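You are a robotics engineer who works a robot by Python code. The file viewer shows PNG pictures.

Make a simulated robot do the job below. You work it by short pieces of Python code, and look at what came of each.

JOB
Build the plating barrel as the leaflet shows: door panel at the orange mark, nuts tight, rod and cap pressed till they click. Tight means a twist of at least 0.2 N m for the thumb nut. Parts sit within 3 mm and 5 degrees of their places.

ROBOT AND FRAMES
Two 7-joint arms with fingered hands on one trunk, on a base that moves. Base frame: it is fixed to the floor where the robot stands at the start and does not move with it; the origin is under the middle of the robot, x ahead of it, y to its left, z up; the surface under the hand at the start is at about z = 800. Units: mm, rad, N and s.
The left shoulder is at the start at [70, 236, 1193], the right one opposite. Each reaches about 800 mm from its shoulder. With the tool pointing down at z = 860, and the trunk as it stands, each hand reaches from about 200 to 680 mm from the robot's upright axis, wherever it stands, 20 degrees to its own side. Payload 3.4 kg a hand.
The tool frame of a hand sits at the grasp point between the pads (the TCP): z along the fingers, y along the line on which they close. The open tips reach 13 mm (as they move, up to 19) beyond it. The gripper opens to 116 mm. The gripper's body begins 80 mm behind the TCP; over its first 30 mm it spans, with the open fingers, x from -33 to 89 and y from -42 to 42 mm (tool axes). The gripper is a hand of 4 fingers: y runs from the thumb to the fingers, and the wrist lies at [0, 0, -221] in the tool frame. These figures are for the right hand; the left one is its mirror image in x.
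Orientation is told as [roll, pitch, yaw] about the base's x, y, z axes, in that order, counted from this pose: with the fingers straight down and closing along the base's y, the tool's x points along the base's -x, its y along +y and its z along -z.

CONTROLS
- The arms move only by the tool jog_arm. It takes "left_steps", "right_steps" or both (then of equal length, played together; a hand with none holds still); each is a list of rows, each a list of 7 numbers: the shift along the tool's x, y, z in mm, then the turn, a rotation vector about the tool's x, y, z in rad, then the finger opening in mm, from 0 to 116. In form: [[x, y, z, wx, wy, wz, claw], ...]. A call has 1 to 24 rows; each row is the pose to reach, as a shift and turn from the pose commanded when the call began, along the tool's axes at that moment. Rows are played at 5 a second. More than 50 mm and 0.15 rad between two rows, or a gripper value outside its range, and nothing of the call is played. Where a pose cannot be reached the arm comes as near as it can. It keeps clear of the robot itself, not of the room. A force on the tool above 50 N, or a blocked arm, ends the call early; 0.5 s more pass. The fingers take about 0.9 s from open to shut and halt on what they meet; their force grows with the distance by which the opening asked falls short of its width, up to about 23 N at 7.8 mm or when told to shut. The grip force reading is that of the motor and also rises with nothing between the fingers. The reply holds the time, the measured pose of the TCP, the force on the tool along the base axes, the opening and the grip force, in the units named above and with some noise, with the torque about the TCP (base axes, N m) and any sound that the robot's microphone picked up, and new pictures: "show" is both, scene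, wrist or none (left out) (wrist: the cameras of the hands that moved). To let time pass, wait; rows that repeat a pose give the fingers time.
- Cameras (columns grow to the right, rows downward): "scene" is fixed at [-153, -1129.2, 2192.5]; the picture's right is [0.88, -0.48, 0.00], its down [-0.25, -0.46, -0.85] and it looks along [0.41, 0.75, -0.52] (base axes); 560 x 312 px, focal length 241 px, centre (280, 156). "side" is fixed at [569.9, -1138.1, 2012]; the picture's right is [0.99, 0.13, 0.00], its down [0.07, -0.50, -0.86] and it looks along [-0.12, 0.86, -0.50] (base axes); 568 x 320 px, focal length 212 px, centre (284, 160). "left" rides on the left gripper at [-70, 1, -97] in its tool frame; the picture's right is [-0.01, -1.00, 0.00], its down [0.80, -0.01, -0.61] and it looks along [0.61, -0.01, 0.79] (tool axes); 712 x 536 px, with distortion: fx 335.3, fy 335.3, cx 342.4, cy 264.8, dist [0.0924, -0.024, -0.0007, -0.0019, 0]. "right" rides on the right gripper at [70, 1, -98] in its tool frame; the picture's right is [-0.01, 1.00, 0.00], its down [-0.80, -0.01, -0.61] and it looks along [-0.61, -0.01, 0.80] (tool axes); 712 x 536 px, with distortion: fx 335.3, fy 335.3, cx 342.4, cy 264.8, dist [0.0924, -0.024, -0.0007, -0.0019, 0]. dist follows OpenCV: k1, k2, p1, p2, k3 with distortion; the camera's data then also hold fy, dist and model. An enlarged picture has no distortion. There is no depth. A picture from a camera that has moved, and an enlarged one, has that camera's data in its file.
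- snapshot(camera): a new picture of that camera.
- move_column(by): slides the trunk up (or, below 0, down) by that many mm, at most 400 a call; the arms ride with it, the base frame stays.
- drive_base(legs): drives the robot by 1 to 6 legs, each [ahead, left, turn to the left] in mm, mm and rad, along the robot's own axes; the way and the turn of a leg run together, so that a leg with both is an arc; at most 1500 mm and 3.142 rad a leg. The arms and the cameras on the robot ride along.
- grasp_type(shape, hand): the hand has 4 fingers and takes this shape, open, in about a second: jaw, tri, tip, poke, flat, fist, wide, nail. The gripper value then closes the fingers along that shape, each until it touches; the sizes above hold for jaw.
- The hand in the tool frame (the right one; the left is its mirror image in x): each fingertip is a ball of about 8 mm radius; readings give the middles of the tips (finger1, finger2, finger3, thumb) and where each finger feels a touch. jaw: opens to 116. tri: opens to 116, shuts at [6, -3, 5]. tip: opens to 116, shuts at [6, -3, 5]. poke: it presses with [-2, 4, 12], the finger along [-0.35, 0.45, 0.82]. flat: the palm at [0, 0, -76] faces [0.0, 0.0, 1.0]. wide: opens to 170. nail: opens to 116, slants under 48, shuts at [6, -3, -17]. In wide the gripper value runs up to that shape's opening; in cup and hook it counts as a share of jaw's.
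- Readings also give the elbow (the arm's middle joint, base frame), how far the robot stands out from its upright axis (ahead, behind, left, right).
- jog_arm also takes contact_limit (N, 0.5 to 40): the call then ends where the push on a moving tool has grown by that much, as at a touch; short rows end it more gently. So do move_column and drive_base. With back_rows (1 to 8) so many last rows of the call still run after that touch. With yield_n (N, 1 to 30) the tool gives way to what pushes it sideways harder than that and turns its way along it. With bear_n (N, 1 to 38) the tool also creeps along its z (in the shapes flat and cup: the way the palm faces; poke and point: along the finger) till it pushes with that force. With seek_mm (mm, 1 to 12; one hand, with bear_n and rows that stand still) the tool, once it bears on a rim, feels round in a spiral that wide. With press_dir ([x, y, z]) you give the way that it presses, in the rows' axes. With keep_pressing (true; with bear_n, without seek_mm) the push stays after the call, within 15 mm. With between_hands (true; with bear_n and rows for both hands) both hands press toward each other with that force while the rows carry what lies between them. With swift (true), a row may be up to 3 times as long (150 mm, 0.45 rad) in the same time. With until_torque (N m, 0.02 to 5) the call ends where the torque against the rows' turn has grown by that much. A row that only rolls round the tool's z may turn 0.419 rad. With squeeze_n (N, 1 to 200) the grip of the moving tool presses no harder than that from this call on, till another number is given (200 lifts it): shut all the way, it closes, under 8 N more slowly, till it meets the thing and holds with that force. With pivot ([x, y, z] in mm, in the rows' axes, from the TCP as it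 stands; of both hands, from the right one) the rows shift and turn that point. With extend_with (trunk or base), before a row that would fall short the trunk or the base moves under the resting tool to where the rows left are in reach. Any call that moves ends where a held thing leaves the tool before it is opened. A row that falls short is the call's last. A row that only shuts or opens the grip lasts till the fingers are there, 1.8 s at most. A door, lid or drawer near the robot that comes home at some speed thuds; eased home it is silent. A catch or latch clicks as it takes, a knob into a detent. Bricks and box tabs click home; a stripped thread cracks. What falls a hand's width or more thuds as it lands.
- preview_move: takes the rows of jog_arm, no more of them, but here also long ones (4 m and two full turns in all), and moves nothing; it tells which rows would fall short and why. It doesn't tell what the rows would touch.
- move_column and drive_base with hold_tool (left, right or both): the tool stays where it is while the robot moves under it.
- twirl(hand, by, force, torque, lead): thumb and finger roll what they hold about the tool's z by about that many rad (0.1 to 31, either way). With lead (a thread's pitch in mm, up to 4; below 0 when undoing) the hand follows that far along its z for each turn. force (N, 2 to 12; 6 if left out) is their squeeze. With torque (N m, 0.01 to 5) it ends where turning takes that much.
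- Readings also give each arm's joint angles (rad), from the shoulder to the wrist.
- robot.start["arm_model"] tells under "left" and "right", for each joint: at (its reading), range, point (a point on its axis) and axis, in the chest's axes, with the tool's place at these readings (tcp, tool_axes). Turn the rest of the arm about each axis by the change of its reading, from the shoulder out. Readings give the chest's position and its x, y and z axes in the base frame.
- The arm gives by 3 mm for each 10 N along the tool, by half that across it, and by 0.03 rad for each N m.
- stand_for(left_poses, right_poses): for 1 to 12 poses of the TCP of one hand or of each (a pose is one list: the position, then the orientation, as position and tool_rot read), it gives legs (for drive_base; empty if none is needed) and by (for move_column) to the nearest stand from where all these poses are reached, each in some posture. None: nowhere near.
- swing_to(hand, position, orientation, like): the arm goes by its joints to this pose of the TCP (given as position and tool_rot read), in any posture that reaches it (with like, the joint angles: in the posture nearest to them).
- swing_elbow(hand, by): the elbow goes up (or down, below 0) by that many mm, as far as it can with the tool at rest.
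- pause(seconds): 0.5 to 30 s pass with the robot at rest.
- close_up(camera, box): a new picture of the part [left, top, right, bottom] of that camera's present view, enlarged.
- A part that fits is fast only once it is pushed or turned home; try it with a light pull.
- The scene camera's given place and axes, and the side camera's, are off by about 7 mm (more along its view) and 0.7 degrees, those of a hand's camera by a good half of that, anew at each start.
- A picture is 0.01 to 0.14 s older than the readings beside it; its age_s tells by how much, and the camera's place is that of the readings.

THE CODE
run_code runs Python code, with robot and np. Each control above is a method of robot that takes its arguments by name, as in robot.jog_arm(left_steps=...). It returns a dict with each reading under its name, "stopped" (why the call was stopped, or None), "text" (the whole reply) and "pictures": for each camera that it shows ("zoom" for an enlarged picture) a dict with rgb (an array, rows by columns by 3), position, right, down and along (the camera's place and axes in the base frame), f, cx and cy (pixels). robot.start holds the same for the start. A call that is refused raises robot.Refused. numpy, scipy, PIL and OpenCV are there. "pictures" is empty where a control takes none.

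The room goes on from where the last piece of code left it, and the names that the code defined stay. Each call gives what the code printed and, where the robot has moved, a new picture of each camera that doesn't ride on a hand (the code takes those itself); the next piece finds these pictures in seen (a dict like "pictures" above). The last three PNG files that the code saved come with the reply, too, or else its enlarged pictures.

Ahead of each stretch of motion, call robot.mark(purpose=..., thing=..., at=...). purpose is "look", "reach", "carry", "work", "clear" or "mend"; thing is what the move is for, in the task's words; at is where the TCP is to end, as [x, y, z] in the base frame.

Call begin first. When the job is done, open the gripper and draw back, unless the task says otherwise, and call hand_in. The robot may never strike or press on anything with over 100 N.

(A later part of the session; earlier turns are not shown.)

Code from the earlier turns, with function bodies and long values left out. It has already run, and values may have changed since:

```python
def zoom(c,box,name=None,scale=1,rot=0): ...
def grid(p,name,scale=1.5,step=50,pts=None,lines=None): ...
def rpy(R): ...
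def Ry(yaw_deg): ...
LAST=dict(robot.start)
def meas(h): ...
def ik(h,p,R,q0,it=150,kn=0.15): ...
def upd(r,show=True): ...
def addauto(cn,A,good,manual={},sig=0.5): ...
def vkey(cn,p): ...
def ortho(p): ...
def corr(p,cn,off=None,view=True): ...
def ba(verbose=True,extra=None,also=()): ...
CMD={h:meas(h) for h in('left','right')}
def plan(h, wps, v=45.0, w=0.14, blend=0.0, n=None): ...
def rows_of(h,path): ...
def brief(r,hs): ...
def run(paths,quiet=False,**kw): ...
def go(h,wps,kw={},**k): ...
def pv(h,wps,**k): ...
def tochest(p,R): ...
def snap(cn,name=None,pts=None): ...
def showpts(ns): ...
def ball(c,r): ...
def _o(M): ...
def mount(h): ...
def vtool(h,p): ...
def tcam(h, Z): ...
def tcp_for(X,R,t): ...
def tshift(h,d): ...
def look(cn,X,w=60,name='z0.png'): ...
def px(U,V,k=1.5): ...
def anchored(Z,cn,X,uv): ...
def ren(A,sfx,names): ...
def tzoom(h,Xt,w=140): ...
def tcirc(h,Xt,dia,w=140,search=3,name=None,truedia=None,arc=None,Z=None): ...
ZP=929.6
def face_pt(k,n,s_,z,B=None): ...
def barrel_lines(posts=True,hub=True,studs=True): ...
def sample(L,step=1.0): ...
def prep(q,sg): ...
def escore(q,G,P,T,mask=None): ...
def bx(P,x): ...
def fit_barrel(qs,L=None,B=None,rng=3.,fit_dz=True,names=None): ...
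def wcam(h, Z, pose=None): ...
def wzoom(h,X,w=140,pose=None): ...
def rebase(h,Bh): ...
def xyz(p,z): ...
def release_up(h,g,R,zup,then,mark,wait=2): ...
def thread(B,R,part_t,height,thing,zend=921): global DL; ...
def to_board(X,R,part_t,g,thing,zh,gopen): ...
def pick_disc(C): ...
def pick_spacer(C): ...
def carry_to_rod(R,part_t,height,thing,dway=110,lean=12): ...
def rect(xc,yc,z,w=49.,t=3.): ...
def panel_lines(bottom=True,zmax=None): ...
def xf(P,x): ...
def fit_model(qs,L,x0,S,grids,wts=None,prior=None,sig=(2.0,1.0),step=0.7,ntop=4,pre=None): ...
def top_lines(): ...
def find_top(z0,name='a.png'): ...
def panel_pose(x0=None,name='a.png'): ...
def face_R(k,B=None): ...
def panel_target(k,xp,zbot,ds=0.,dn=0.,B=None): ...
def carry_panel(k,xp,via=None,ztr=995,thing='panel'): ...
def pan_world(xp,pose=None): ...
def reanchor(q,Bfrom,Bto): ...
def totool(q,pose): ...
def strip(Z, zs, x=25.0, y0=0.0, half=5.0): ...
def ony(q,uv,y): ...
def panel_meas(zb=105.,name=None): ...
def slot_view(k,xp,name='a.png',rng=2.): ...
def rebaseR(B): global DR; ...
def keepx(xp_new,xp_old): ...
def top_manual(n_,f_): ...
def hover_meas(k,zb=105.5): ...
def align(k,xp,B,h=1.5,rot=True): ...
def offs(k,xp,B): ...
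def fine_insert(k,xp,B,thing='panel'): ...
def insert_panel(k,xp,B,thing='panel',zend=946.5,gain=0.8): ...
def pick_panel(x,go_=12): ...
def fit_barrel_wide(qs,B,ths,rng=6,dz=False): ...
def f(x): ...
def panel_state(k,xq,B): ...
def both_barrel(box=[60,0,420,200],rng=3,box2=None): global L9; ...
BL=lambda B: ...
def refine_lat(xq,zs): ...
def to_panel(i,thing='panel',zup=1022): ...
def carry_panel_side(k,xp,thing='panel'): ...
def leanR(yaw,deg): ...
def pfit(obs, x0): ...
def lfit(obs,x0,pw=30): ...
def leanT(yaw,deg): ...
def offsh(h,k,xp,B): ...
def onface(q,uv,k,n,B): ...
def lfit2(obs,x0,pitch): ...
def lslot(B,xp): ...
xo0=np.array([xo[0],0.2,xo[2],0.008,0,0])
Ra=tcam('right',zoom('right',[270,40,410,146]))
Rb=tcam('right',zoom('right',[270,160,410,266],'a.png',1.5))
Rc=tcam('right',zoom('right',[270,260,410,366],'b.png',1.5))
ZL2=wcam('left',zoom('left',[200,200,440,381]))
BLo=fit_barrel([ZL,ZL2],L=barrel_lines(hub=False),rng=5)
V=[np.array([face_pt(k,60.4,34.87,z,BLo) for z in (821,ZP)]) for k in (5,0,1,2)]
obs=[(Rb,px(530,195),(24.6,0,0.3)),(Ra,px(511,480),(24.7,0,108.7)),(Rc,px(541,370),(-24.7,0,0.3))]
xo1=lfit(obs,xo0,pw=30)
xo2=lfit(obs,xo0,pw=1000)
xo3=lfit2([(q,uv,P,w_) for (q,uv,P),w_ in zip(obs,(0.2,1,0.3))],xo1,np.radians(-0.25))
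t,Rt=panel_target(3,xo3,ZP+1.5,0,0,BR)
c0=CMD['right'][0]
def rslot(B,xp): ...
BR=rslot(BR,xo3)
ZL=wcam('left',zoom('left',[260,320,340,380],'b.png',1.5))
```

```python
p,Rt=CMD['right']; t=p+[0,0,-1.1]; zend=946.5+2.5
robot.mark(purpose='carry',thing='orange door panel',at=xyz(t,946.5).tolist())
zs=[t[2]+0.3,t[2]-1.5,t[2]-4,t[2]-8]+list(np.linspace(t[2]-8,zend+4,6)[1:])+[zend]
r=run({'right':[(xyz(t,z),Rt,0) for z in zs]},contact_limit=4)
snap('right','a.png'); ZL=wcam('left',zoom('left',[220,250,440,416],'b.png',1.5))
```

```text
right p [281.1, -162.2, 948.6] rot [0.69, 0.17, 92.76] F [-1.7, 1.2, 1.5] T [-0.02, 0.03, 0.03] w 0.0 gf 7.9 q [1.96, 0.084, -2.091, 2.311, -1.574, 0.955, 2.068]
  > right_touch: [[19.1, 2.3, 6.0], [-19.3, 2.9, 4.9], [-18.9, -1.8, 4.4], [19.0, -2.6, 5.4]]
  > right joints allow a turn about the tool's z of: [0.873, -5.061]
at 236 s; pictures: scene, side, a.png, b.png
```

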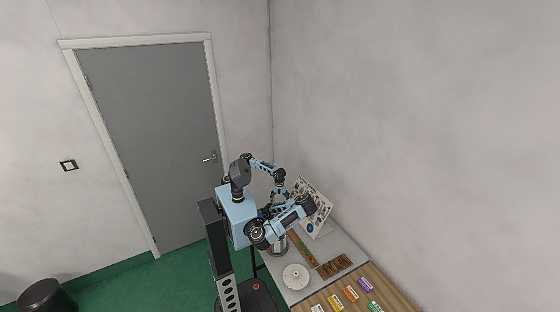

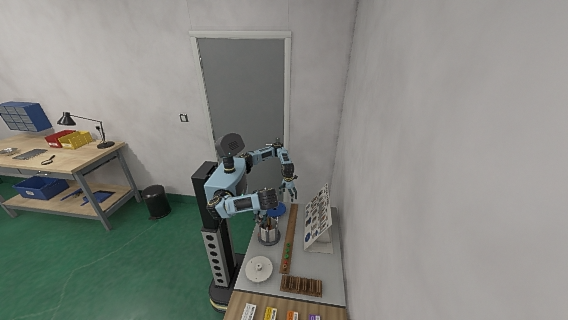

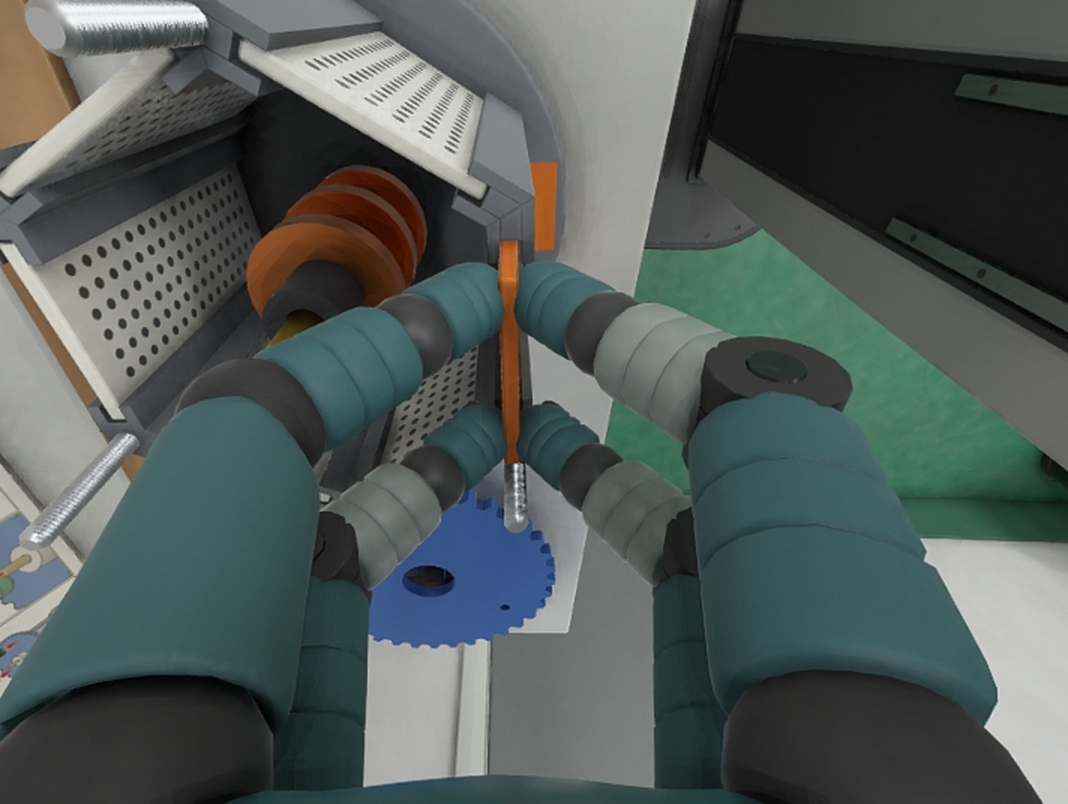

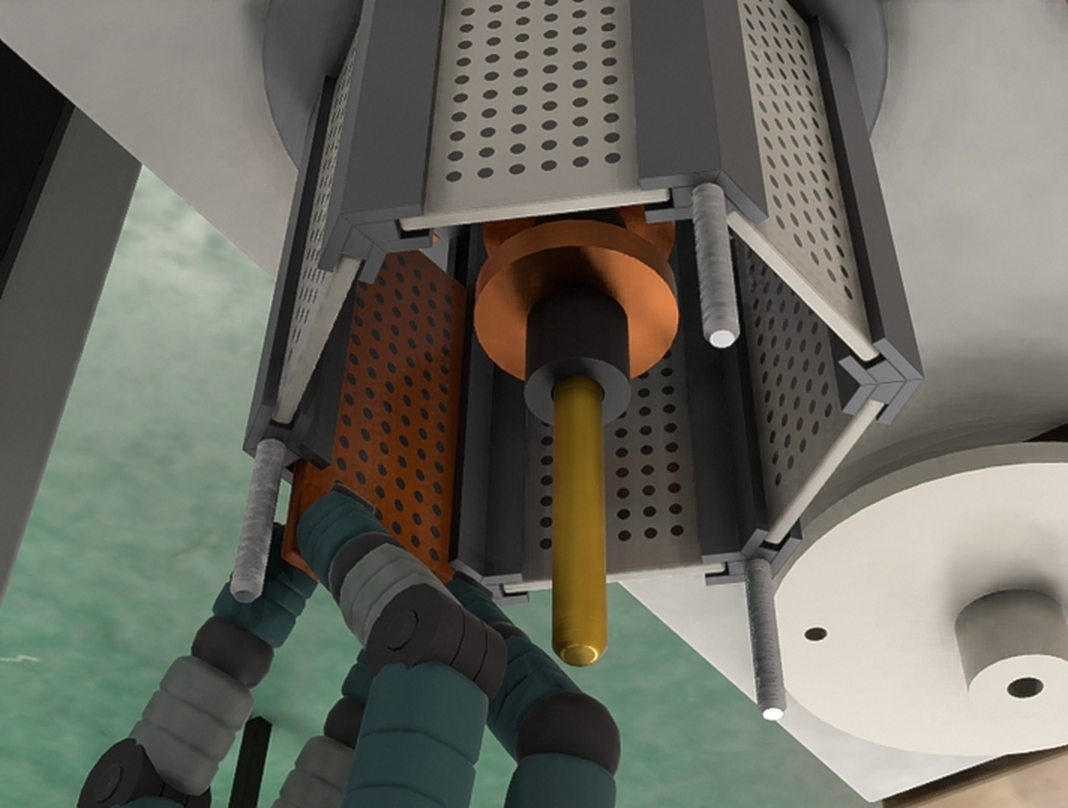

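```python
def chain(h,poses,db,q0=None,show=True):
    q=np.array(q0 if q0 is not None else LAST[h+'_joint angles']); out=[]
    for p,R in poses:
        pc,Rc=tochest(np.array(p,float)-db,R); q,e,er,P,m=ik(h,pc,Rc,q,it=80)
        out.append((e,er,m.min()))
        if show: print(h,np.round(p),'yaw %.0f'%(np.degrees(rpy(R)[2])%360),'err %.1f %.3f'%(e,er),'margin %.2f j%d'%(m.min(),m.argmin()+1),np.round(q,2),'elbow',np.round(P[3]+LAST['chest position']+db))
    return q
db=np.array([-60,0,0.])
q=chain('right',[((325,-416,950),Ry(90)),((325,-416,843),Ry(90)),((328,-380,1000),Ry(90)),((333,-160,1020),Ry(92)),((333,-160,950),Ry(92)),((333,-160,1030),Ry(130)),((333,-100,1040),Ry(180)),((333,-50,1030),Ry(225)),((328,-16,980),Ry(270)),((328,-16,832),Ry(270)),((328,-16,1000),Ry(270)),((333,-270,1000),Ry(273)),((333,-270,945),Ry(273))],db)
q=chain('left',[((440,-10,1060),Ry(54)),((328,204,950),Ry(90)),((328,204,832),Ry(90)),((328,204,1000),Ry(90)),((330,80,1000),Ry(90)),((333,-50,1000),Ry(93)),((333,-50,945),Ry(93))],db)
```

```text
right [ 325 -416  950] yaw 90 err 0.0 0.000 margin 0.13 j4 [ 1.66  1.37 -1.98  2.38 -1.79  1.34  1.03] elbow [ 148. -651. 1250.]
right [ 325 -416  843] yaw 90 err 0.0 0.000 margin 0.32 j4 [ 1.2   1.25 -1.85  2.19 -2.07  1.14  1.07] elbow [ 171. -639. 1205.]
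right [ 328 -380 1000] yaw 90 err 0.0 0.000 margin 0.10 j4 [ 1.51  1.27 -1.62  2.42 -1.67  1.51  1.14] elbow [ 175. -641. 1246.]
right [ 333 -160 1020] yaw 92 err 0.0 0.000 margin 0.46 j4 [ 1.68  0.37 -1.69  2.05 -1.51  1.45  1.63] elbow [ 332. -460. 1281.]
right [ 333 -160  950] yaw 92 err 0.0 0.000 margin 0.50 j4 [ 1.57  0.34 -1.82  2.01 -1.68  1.34  1.65] elbow [ 335. -454. 1247.]
right [ 333 -160 1030] yaw 130 err 0.0 0.000 margin 0.46 j4 [ 1.77  0.36 -1.74  2.05 -1.44  1.4   0.96] elbow [ 329. -458. 1303.]
right [ 333 -100 1040] yaw 180 err 0.0 0.000 margin 0.54 j2 [ 1.8   0.14 -1.72  1.86 -1.38  1.4   0.11] elbow [ 336. -399. 1312.]
right [ 333  -50 1030] yaw 225 err 0.0 0.000 margin 0.36 j2 [ 1.76 -0.04 -1.71  1.67 -1.4   1.4  -0.67] elbow [ 336. -349. 1301.]
right [328 -16 980] yaw 270 err 0.0 0.000 margin 0.23 j2 [ 1.59 -0.17 -1.73  1.53 -1.54  1.4  -1.45] elbow [ 333. -314. 1254.]
right [328 -16 832] yaw 270 err 0.0 0.000 margin 0.20 j2 [ 1.14 -0.2  -1.8   1.29 -1.95  1.33 -1.55] elbow [ 304. -306. 1138.]
right [ 328  -16 1000] yaw 270 err 0.0 0.000 margin 0.24 j2 [ 1.57 -0.16 -1.66  1.54 -1.57  1.48 -1.45] elbow [ 333. -317. 1251.]
right [ 333 -270 1000] yaw 273 err 0.0 0.000 margin 0.22 j4 [ 1.66  0.8  -1.76  2.3  -1.61  1.43 -1.7 ] elbow [ 278. -565. 1267.]
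right [ 333 -270  945] yaw 273 err 0.0 0.000 margin 0.26 j4 [ 1.52  0.78 -1.82  2.25 -1.78  1.37 -1.7 ] elbow [ 281. -561. 1236.]
left [ 440  -10 1060] yaw 54 err 0.0 0.000 margin 0.47 j6 [ 1.76  0.77 -1.69  1.91 -1.44  1.54  0.5 ] elbow [ 280.  254. 1291.]
left [328 204 950] yaw 90 err 0.0 0.000 margin 0.24 j4 [ 1.45  1.66 -1.74  2.28 -1.75  1.35  0.64] elbow [  70.  359. 1247.]
left [328 204 832] yaw 90 err 0.0 0.000 margin 0.45 j4 [ 1.1   1.47 -1.75  2.07 -1.97  1.03  0.71] elbow [ 115.  353. 1223.]
left [ 328  204 1000] yaw 90 err 0.0 0.000 margin 0.20 j4 [ 1.3   1.7  -1.42  2.31 -1.62  1.47  0.62] elbow [  62.  359. 1258.]
left [ 330   80 1000] yaw 90 err 0.0 0.000 margin 0.10 j4 [ 1.37  1.31 -1.47  2.41 -1.68  1.55  1.11] elbow [ 165.  341. 1236.]
left [ 333  -50 1000] yaw 93 err 0.0 0.000 margin 0.23 j4 [ 1.55  0.77 -1.66  2.28 -1.64  1.51  1.57] elbow [ 284.  253. 1247.]
left [333 -50 945] yaw 93 err 0.0 0.000 margin 0.28 j4 [ 1.48  0.75 -1.78  2.24 -1.79  1.41  1.57] elbow [ 286.  249. 1227.]
at 236 s; pictures: none, as the robot has not moved
```

```python
p,R=CMD['right']
robot.mark(purpose='clear',thing='orange door panel',at=xyz(p,1025).tolist())
r=run({'right':[(p,R,13)]},quiet=True); print([l for l in r['text'].split('\n') if 'heard' in l or 'stop' in l])
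ZL=wcam('left',zoom('left',[220,250,440,416],'b.png',1.5))
w=[(xyz(p,1025),R,13,26),(np.array([350,-240,1035.]),Ry(91),30,42),(np.array([385,-400,960.]),Ry(89.7),44,42)]
pv('right',w,blend=0.4)
```

```text
[]
10 every row is in reach
at 237 s; pictures: scene, side, b.png
```

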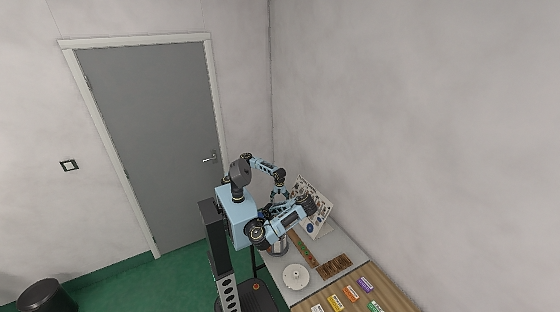

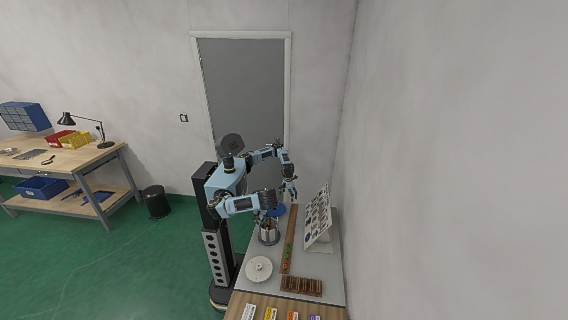

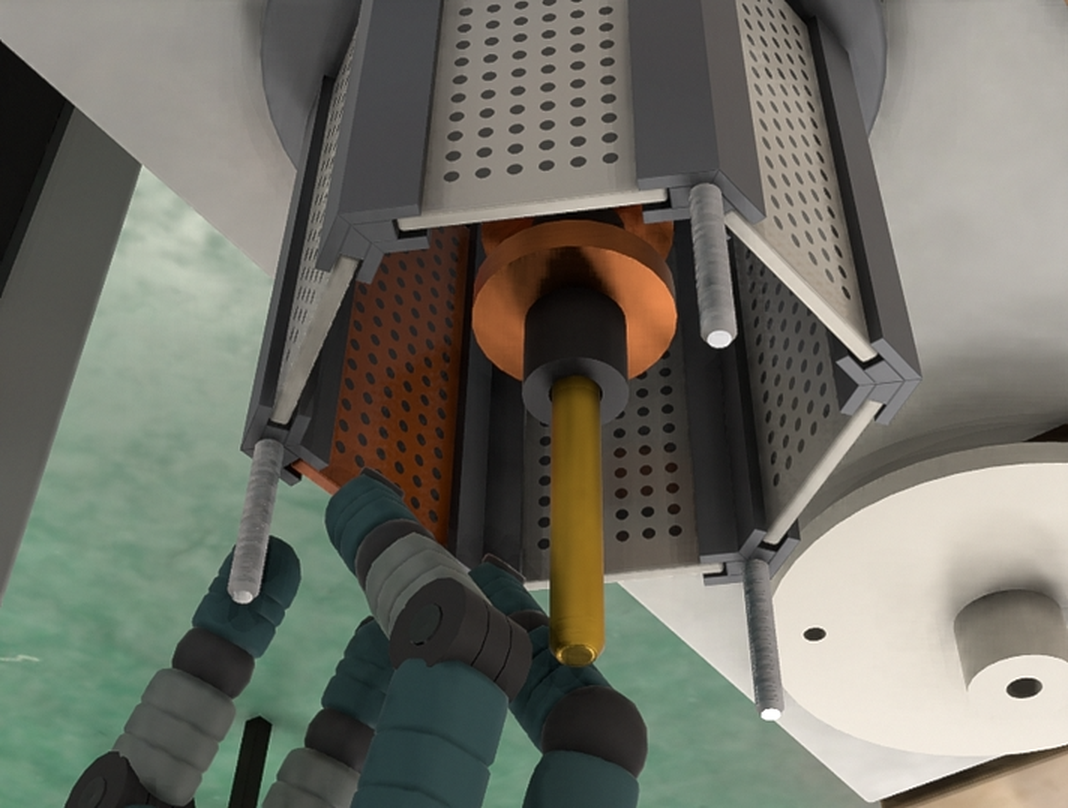

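```python
r=go('right',w[:1]+[(np.array([350,-240,1035.]),Ry(91),30,42),(np.array([385,-412,945.]),Ry(89.7),44,42)],blend=0.4)
robot.mark(purpose='reach',thing='white end plate',at=[325,-416,848])
r=robot.drive_base(legs=[[-60,0,0]],hold_tool='left'); upd(r,False); brief(r,['left','right']); print(r['robot x, y, heading'])
CMD['right']=meas('right'); CMD['left']=meas('left')
snap('right','a.png');snap('left','b.png');
```

```text
right p [385.7, -410.7, 941.5] rot [0.0, -0.11, 89.55] F [0.3, -0.3, 1.1] T [-0.01, 0.0, 0.02] w 42.0 gf 0.1 q [1.77, 1.316, -2.135, 2.365, -1.81, 1.274, 1.077]
  > right joints allow a turn about the tool's z of: [1.92, -4.014]
left p [445.5, -7.6, 1058.3] rot [-0.06, -0.23, 53.97] F [-0.6, -0.4, -0.7] T [0.0, -0.02, -0.01] w 96.3 gf 0.1 q [1.602, 0.78, -1.527, 1.901, -1.534, 1.625, 0.494]
right p [328.5, -410.1, 942.3] rot [0.0, -0.11, 89.55] F [-0.7, -0.6, -0.1] T [0.05, 0.03, -0.01] w 42.0 gf 0.1 q [1.768, 1.314, -2.135, 2.365, -1.808, 1.274, 1.077]
[-0.4, -153.6, 0.002]
at 242 s; pictures: scene, side, a.png, b.png
```

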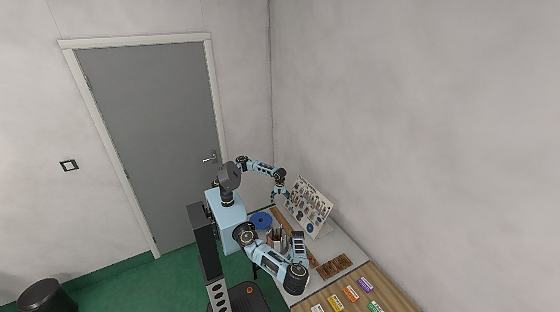

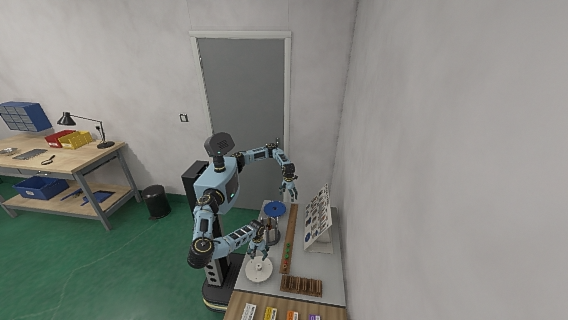

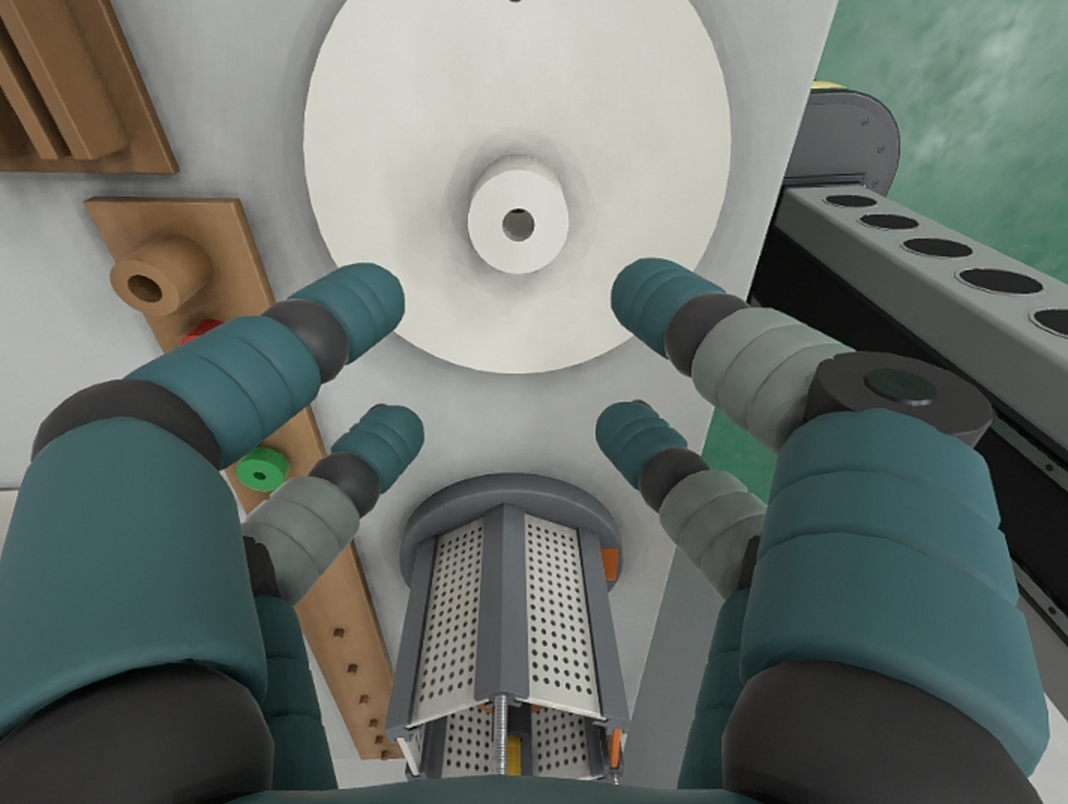

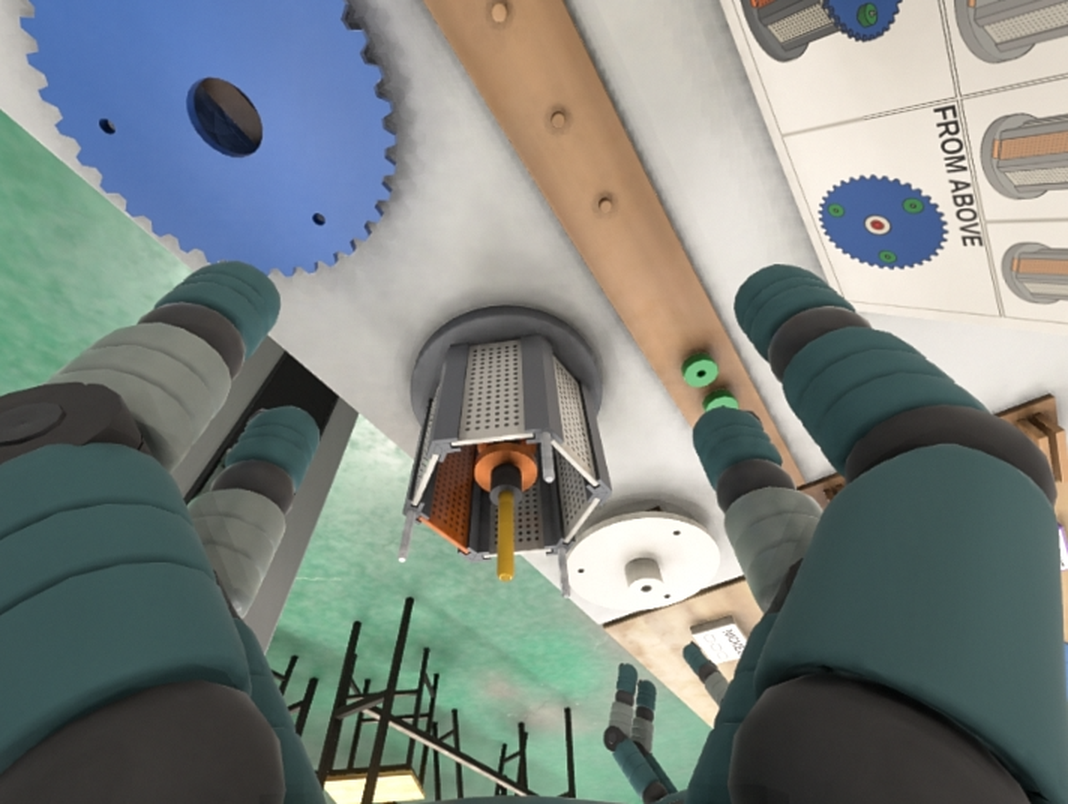

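```python
p,R=CMD['right']
Xt=R.T@(np.array([325.2,-416.1,855.6])-p); print(Xt)
h1=tcirc('right',Xt,35.7,w=120,search=4,name='a.png'); print(h1)
h2=tcirc('right',h1[0],11.5,w=80,search=1.5); print(h2)
Zw=tcam('right',zoom('right',[185,0,515,260])); 
h3=tcirc('right',h1[0]+[0,0,24],160,search=2,Z=Zw,name='b.png',arc=(40,320)); print(h3)
Zh=tcam('right',zoom('right',[310,0,380,52],'c.png',1))
```

```text
[ 6.2   3.25 86.69]
(array([ 6.18,  3.57, 86.69]), array([ 7.04,  3.55, 84.03]), np.float64(36.22), np.float64(0.04))
(array([ 6.15,  3.62, 86.69]), array([ 6.96,  3.6 , 84.21]), np.float64(11.66), np.float64(0.01))
(array([  6.43,   3.44, 110.69]), array([  6.87,   3.43, 109.15]), np.float64(161.2), np.float64(0.07))
at 242 s; pictures: a.png, b.png, c.png
```

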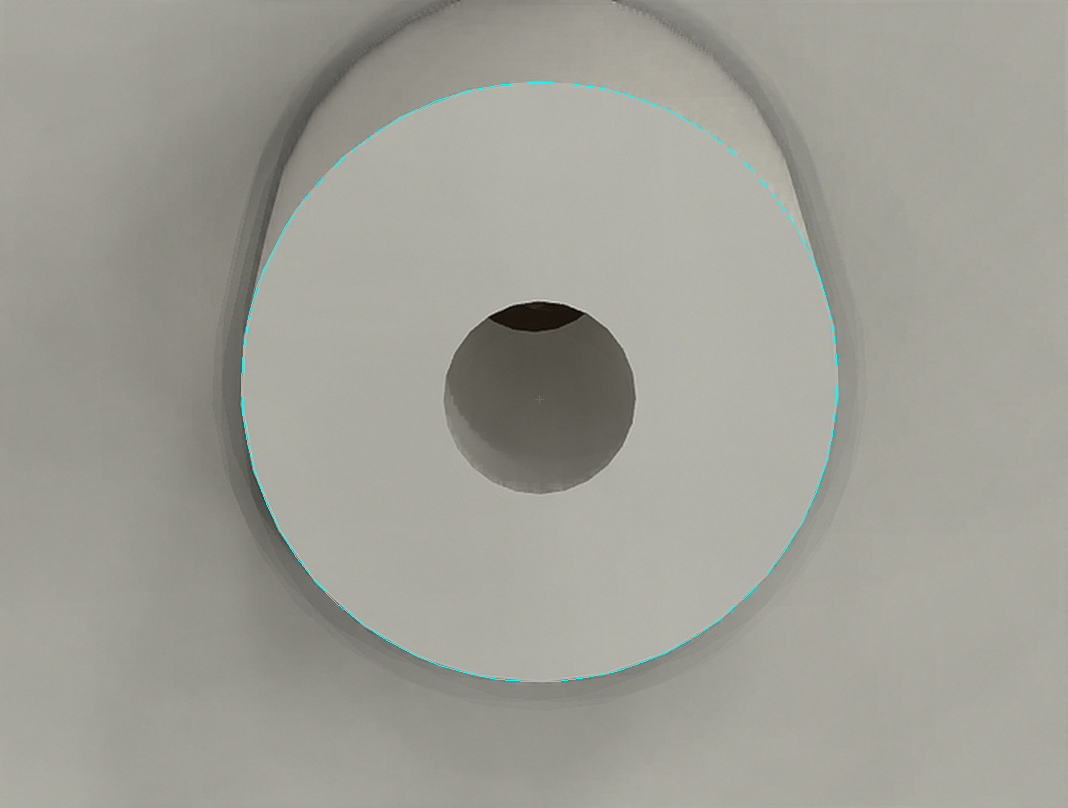

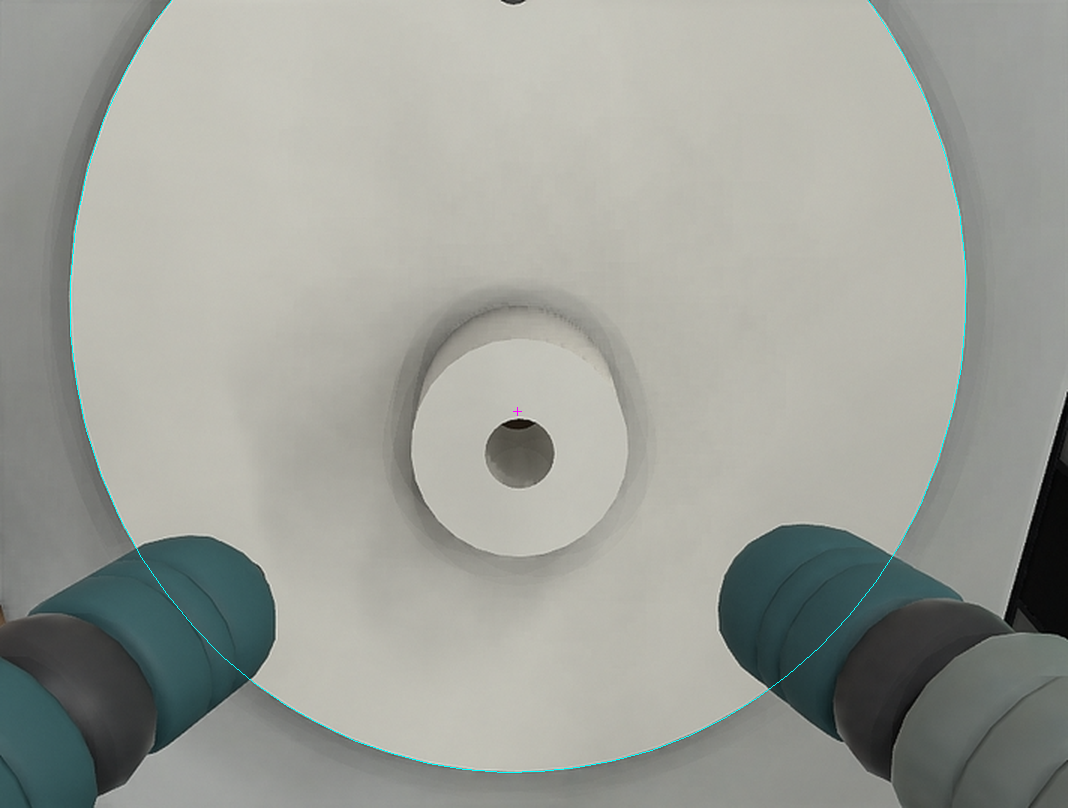

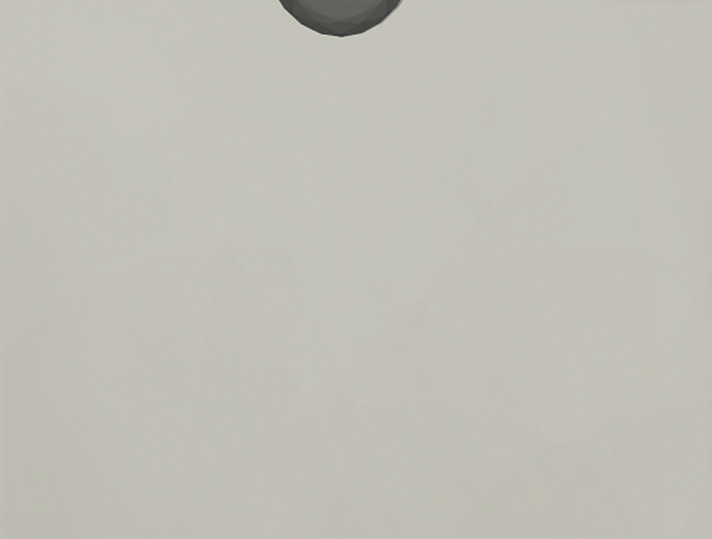

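```python
p,R=CMD['right']; t=tshift('right',[6.8,3.3,92.7])
r=go('right',[(t+[0,0,45],R,36,30),(t+[0,0,10],R,32,20),(t,R,30,9)],kw=dict(squeeze_n=14))
h1=tcirc('right',np.array([0,0,-7.5]),36,w=200,search=3,name='a.png'); print(h1)
h2=tcirc('right',np.array([63.5,0,16.5]),7.5,w=100,search=2.5,name='b.png'); print(h2)
snap('right','c.png');
```

```text
right p [325.2, -416.1, 849.2] rot [0.0, -0.11, 89.55] F [0.4, -0.6, 0.3] T [0.02, 0.01, 0.0] w 28.4 gf 0.0 q [1.52, 1.203, -2.19, 2.203, -2.023, 1.059, 1.131]
  > right joints allow a turn about the tool's z of: [1.92, -4.189]
(array([ 0.36,  0.17, -7.5 ]), array([ 0.31,  0.17, -7.44]), np.float64(35.98), np.float64(0.05))
(array([64.37,  0.19, 16.5 ]), array([64.34,  0.14, 19.18]), np.float64(7.33), np.float64(0.1))
at 244 s; pictures: scene, side, a.png, b.png, c.png
```

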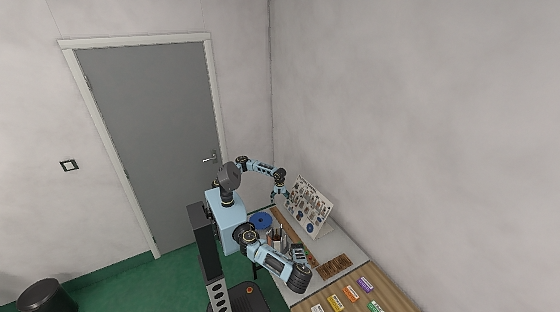

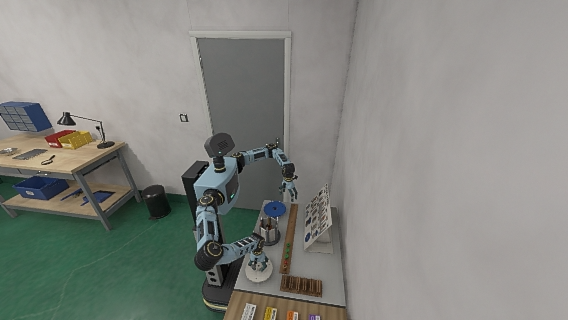

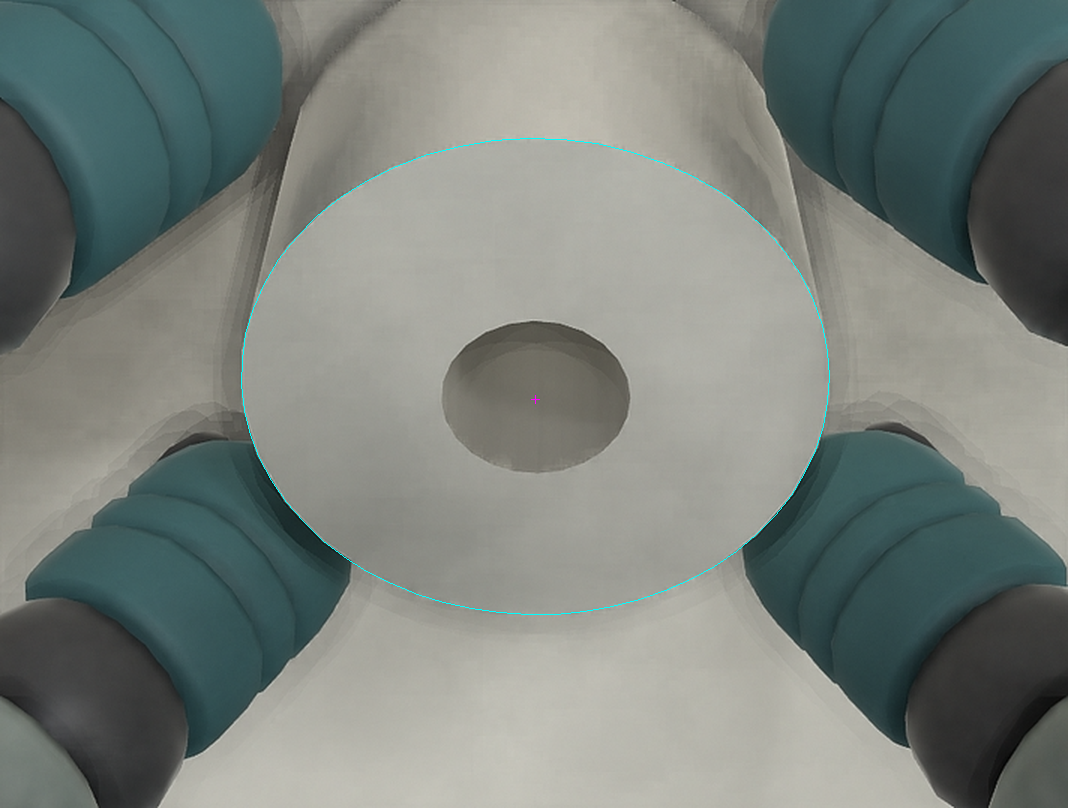

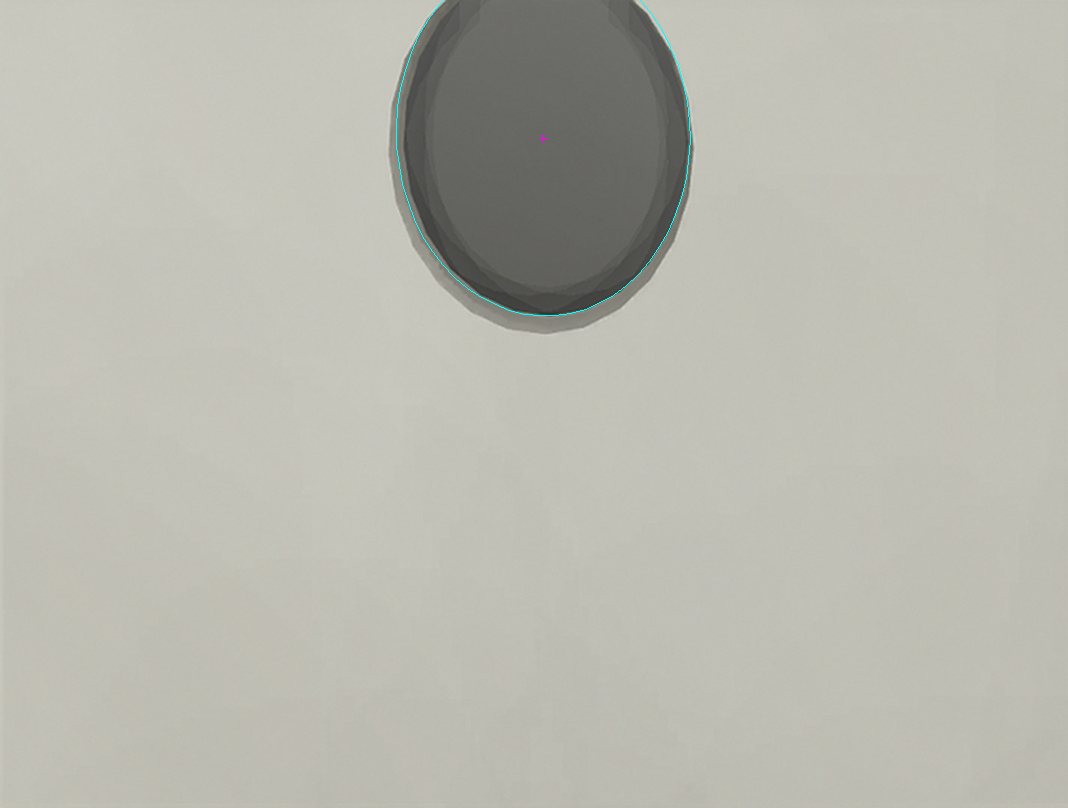

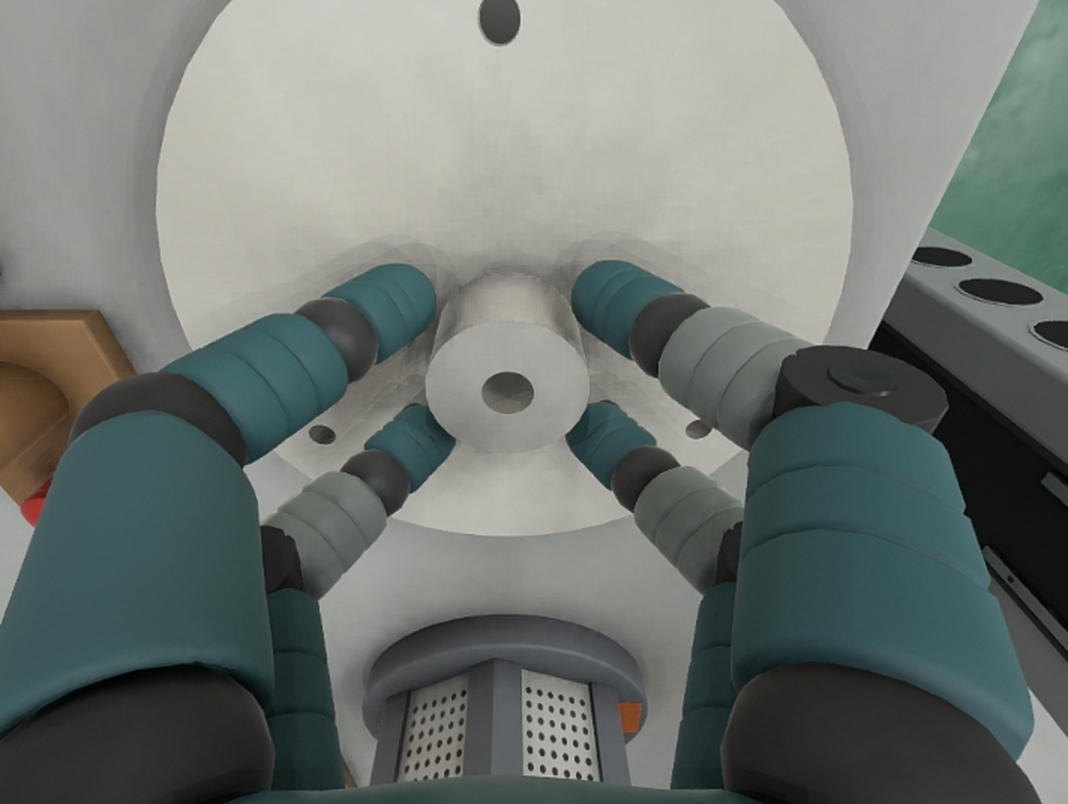

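```python
p,R=CMD['right']
r=run({'right':[(p,R,0),(p,R,0)]},squeeze_n=14); print(r['right_fingertips'])
ZL=wcam('left',zoom('left',[230,265,440,423])); ZL2=wcam('left',zoom('left',[220,200,460,381]))
BLo=fit_barrel([ZL,ZL2],L=barrel_lines(hub=False),B=BLo,rng=5); grid(ZL,'a.png',1.5,0,lines=BL(BLo))
def plate_tool(z=16.5,names=(None,None,None)):
    o=[tcirc('right',np.array([0,0,z-24]),36,w=200,search=2,name=names[0])]
    for i,a in enumerate((120,240)):
        o.append(tcirc('right',np.array([63.5*np.cos(np.radians(a)),63.5*np.sin(np.radians(a)),z]),7.5,w=90,search=2,name=names[i+1]))
    for x in o: print(x)
    return o
o=plate_tool(names=(None,'b.png','c.png'))
```

```text
right p [325.2, -416.0, 849.7] rot [0.0, -0.11, 89.55] F [0.3, 0.3, 0.3] T [0.0, -0.01, 0.01] w 13.3 gf 9.6 q [1.522, 1.204, -2.19, 2.206, -2.023, 1.059, 1.131]
  > left_mean force: [0.03, 0.04, -0.06]
  > right_mean force: [-0.13, -0.3, 0.06]
  > right_touch: [[15.4, 10.8, 4.2], [-14.5, 9.6, 3.9], [-15.3, -9.4, 4.4], [14.4, -9.0, 4.1]]
  > right joints allow a turn about the tool's z of: [1.92, -4.189]
[[18.9, 15.1, 3.4], [-19.4, 13.9, 3.4], [-19.5, -12.8, 3.4], [19.9, -12.4, 3.8]]
barrel c [ 336.06 -158.42] th 2.69 dz -0.42 score 4997 (off: 1820)
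(array([-0.27,  0.85, -7.5 ]), array([ 0.11,  0.86, -8.02]), np.float64(36.21), np.float64(0.07))
(array([-32.2 ,  55.31,  16.5 ]), array([-32.97,  55.72,  17.38]), np.float64(7.44), np.float64(0.13))
(array([-31.73, -55.41,  16.5 ]), array([-28.85, -53.7 ,  13.15]), np.float64(7.73), np.float64(0.08))
at 246 s; pictures: scene, side, a.png, b.png, c.png
```

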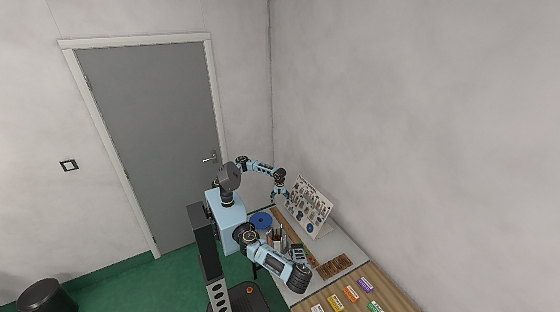

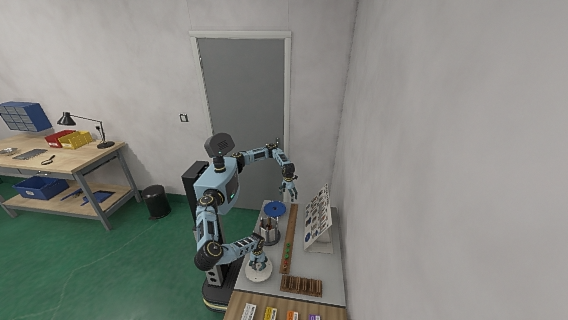

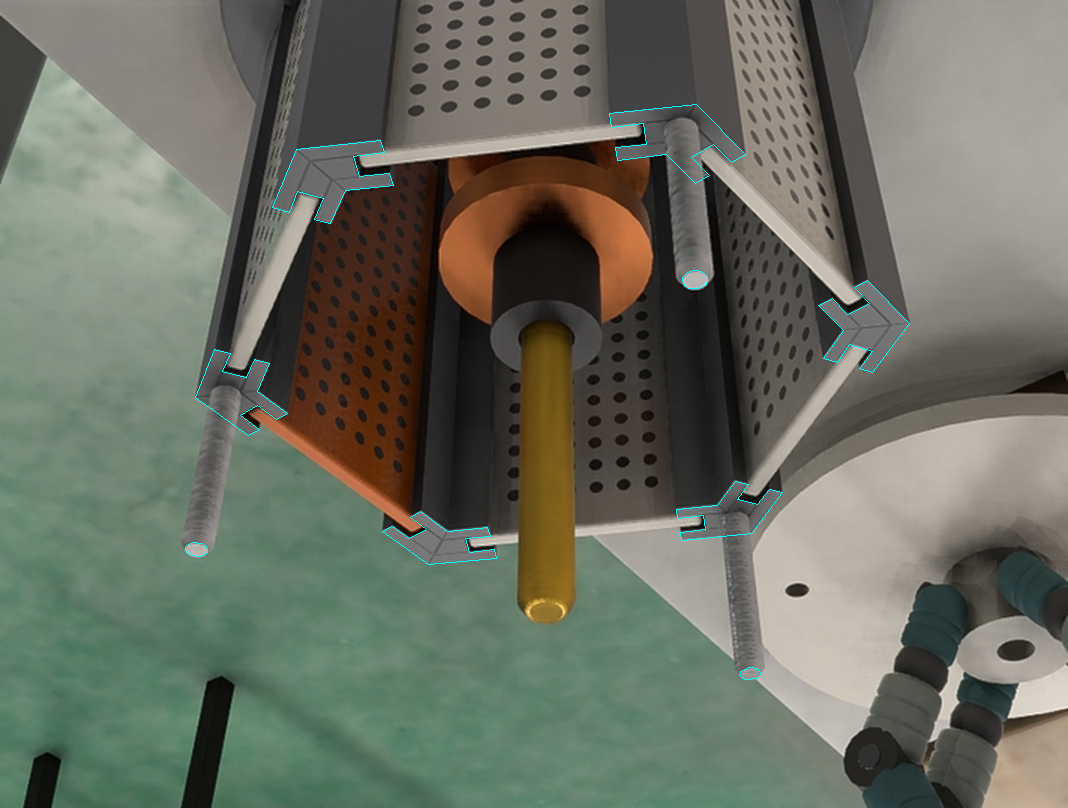

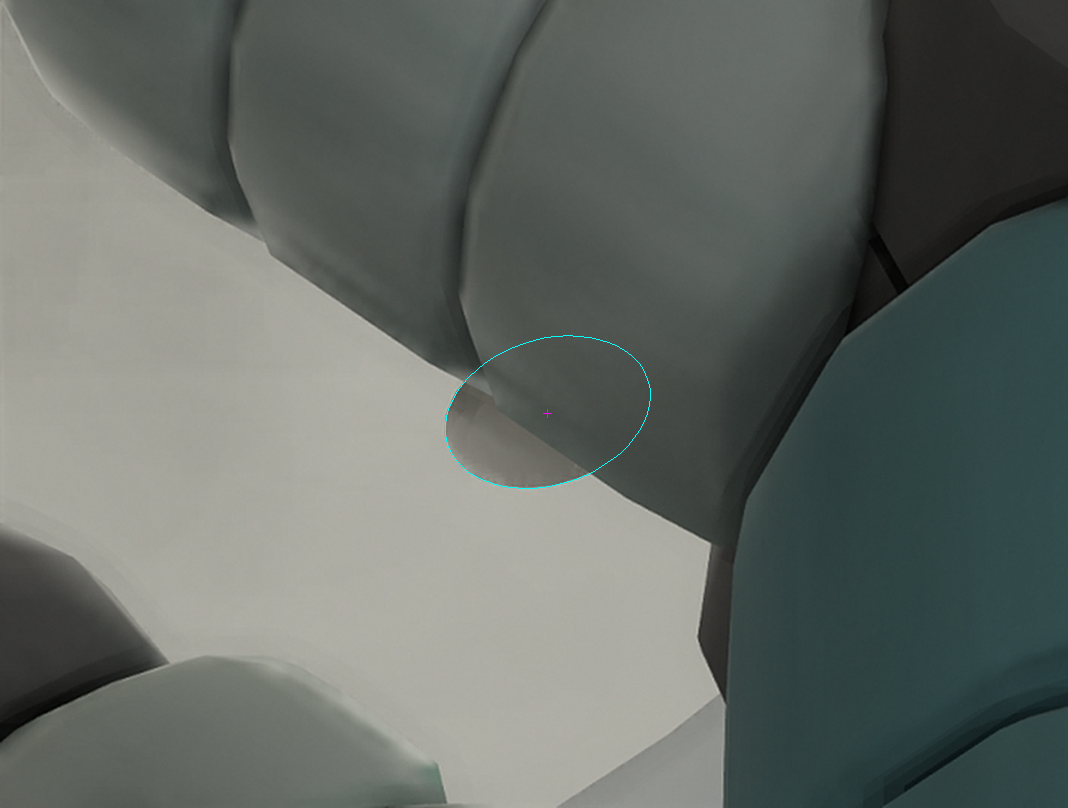

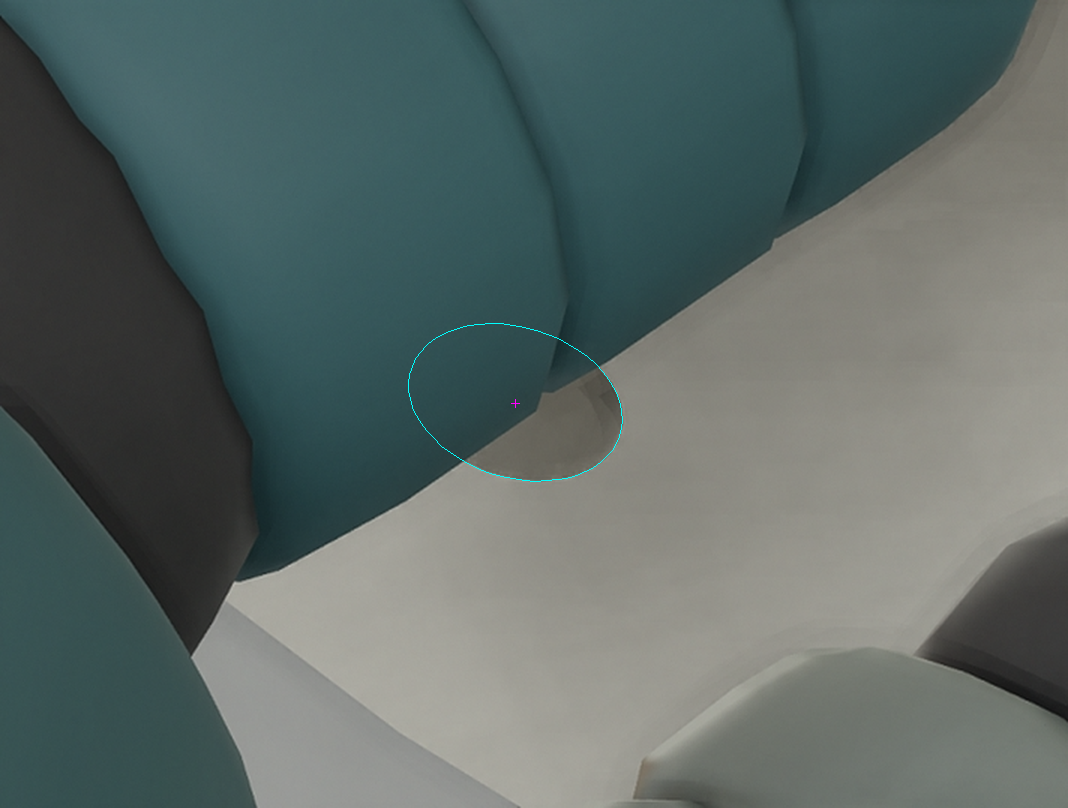

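```python
p,R=CMD['right']
robot.mark(purpose='carry',thing='white end plate',at=[335,-159,954])
r=run({'right':[(p+[0,0,5],R,0),(p+[0,0,12],R,0),(p+[0,0,20],R,0)]}); print(r['right_fingertips'])
h1=tcirc('right',np.array([0,0.8,-7.5]),36,w=200,search=2); print(h1)
Zw=tcam('right',zoom('right',[80,0,600,391])); h3=tcirc('right',np.array([0,0.8,16.5]),160,search=2,Z=Zw,name='b.png',arc=(42,318)); print(h3)
h2=tcirc('right',np.array([63.5,0,16.5]),7.5,w=100,search=2.5,name='a.png'); print(h2)
ZL=wcam('left',zoom('left',[360,320,500,426],'c.png',1.5))
```

```text
right p [324.1, -416.7, 869.6] rot [0.0, -0.11, 89.55] F [-0.1, -0.2, -1.9] T [0.0, -0.01, -0.03] w 12.9 gf 14.1 q [1.56, 1.251, -2.164, 2.253, -1.986, 1.114, 1.105]
  > right_touch: [[15.1, 9.7, 4.1], [-15.5, 9.8, 3.3], [-14.8, -8.6, 4.6], [14.8, -8.9, 3.4]]
  > right joints allow a turn about the tool's z of: [1.92, -4.189]
[[18.6, 13.2, 4.8], [-19.4, 13.9, 3.4], [-19.5, -12.8, 3.4], [19.9, -12.4, 3.8]]
(array([-0.44,  0.87, -7.5 ]), array([ 0.12,  0.88, -8.26]), np.float64(36.31), np.float64(0.05))
(array([-0.59,  0.19, 16.5 ]), array([-0.08,  0.21, 15.63]), np.float64(161.23), np.float64(0.12))
(array([63.77,  1.35, 16.5 ]), array([63.8 ,  1.36, 14.95]), np.float64(7.6), np.float64(0.01))
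at 247 s; pictures: scene, side, b.png, a.png, c.png
```

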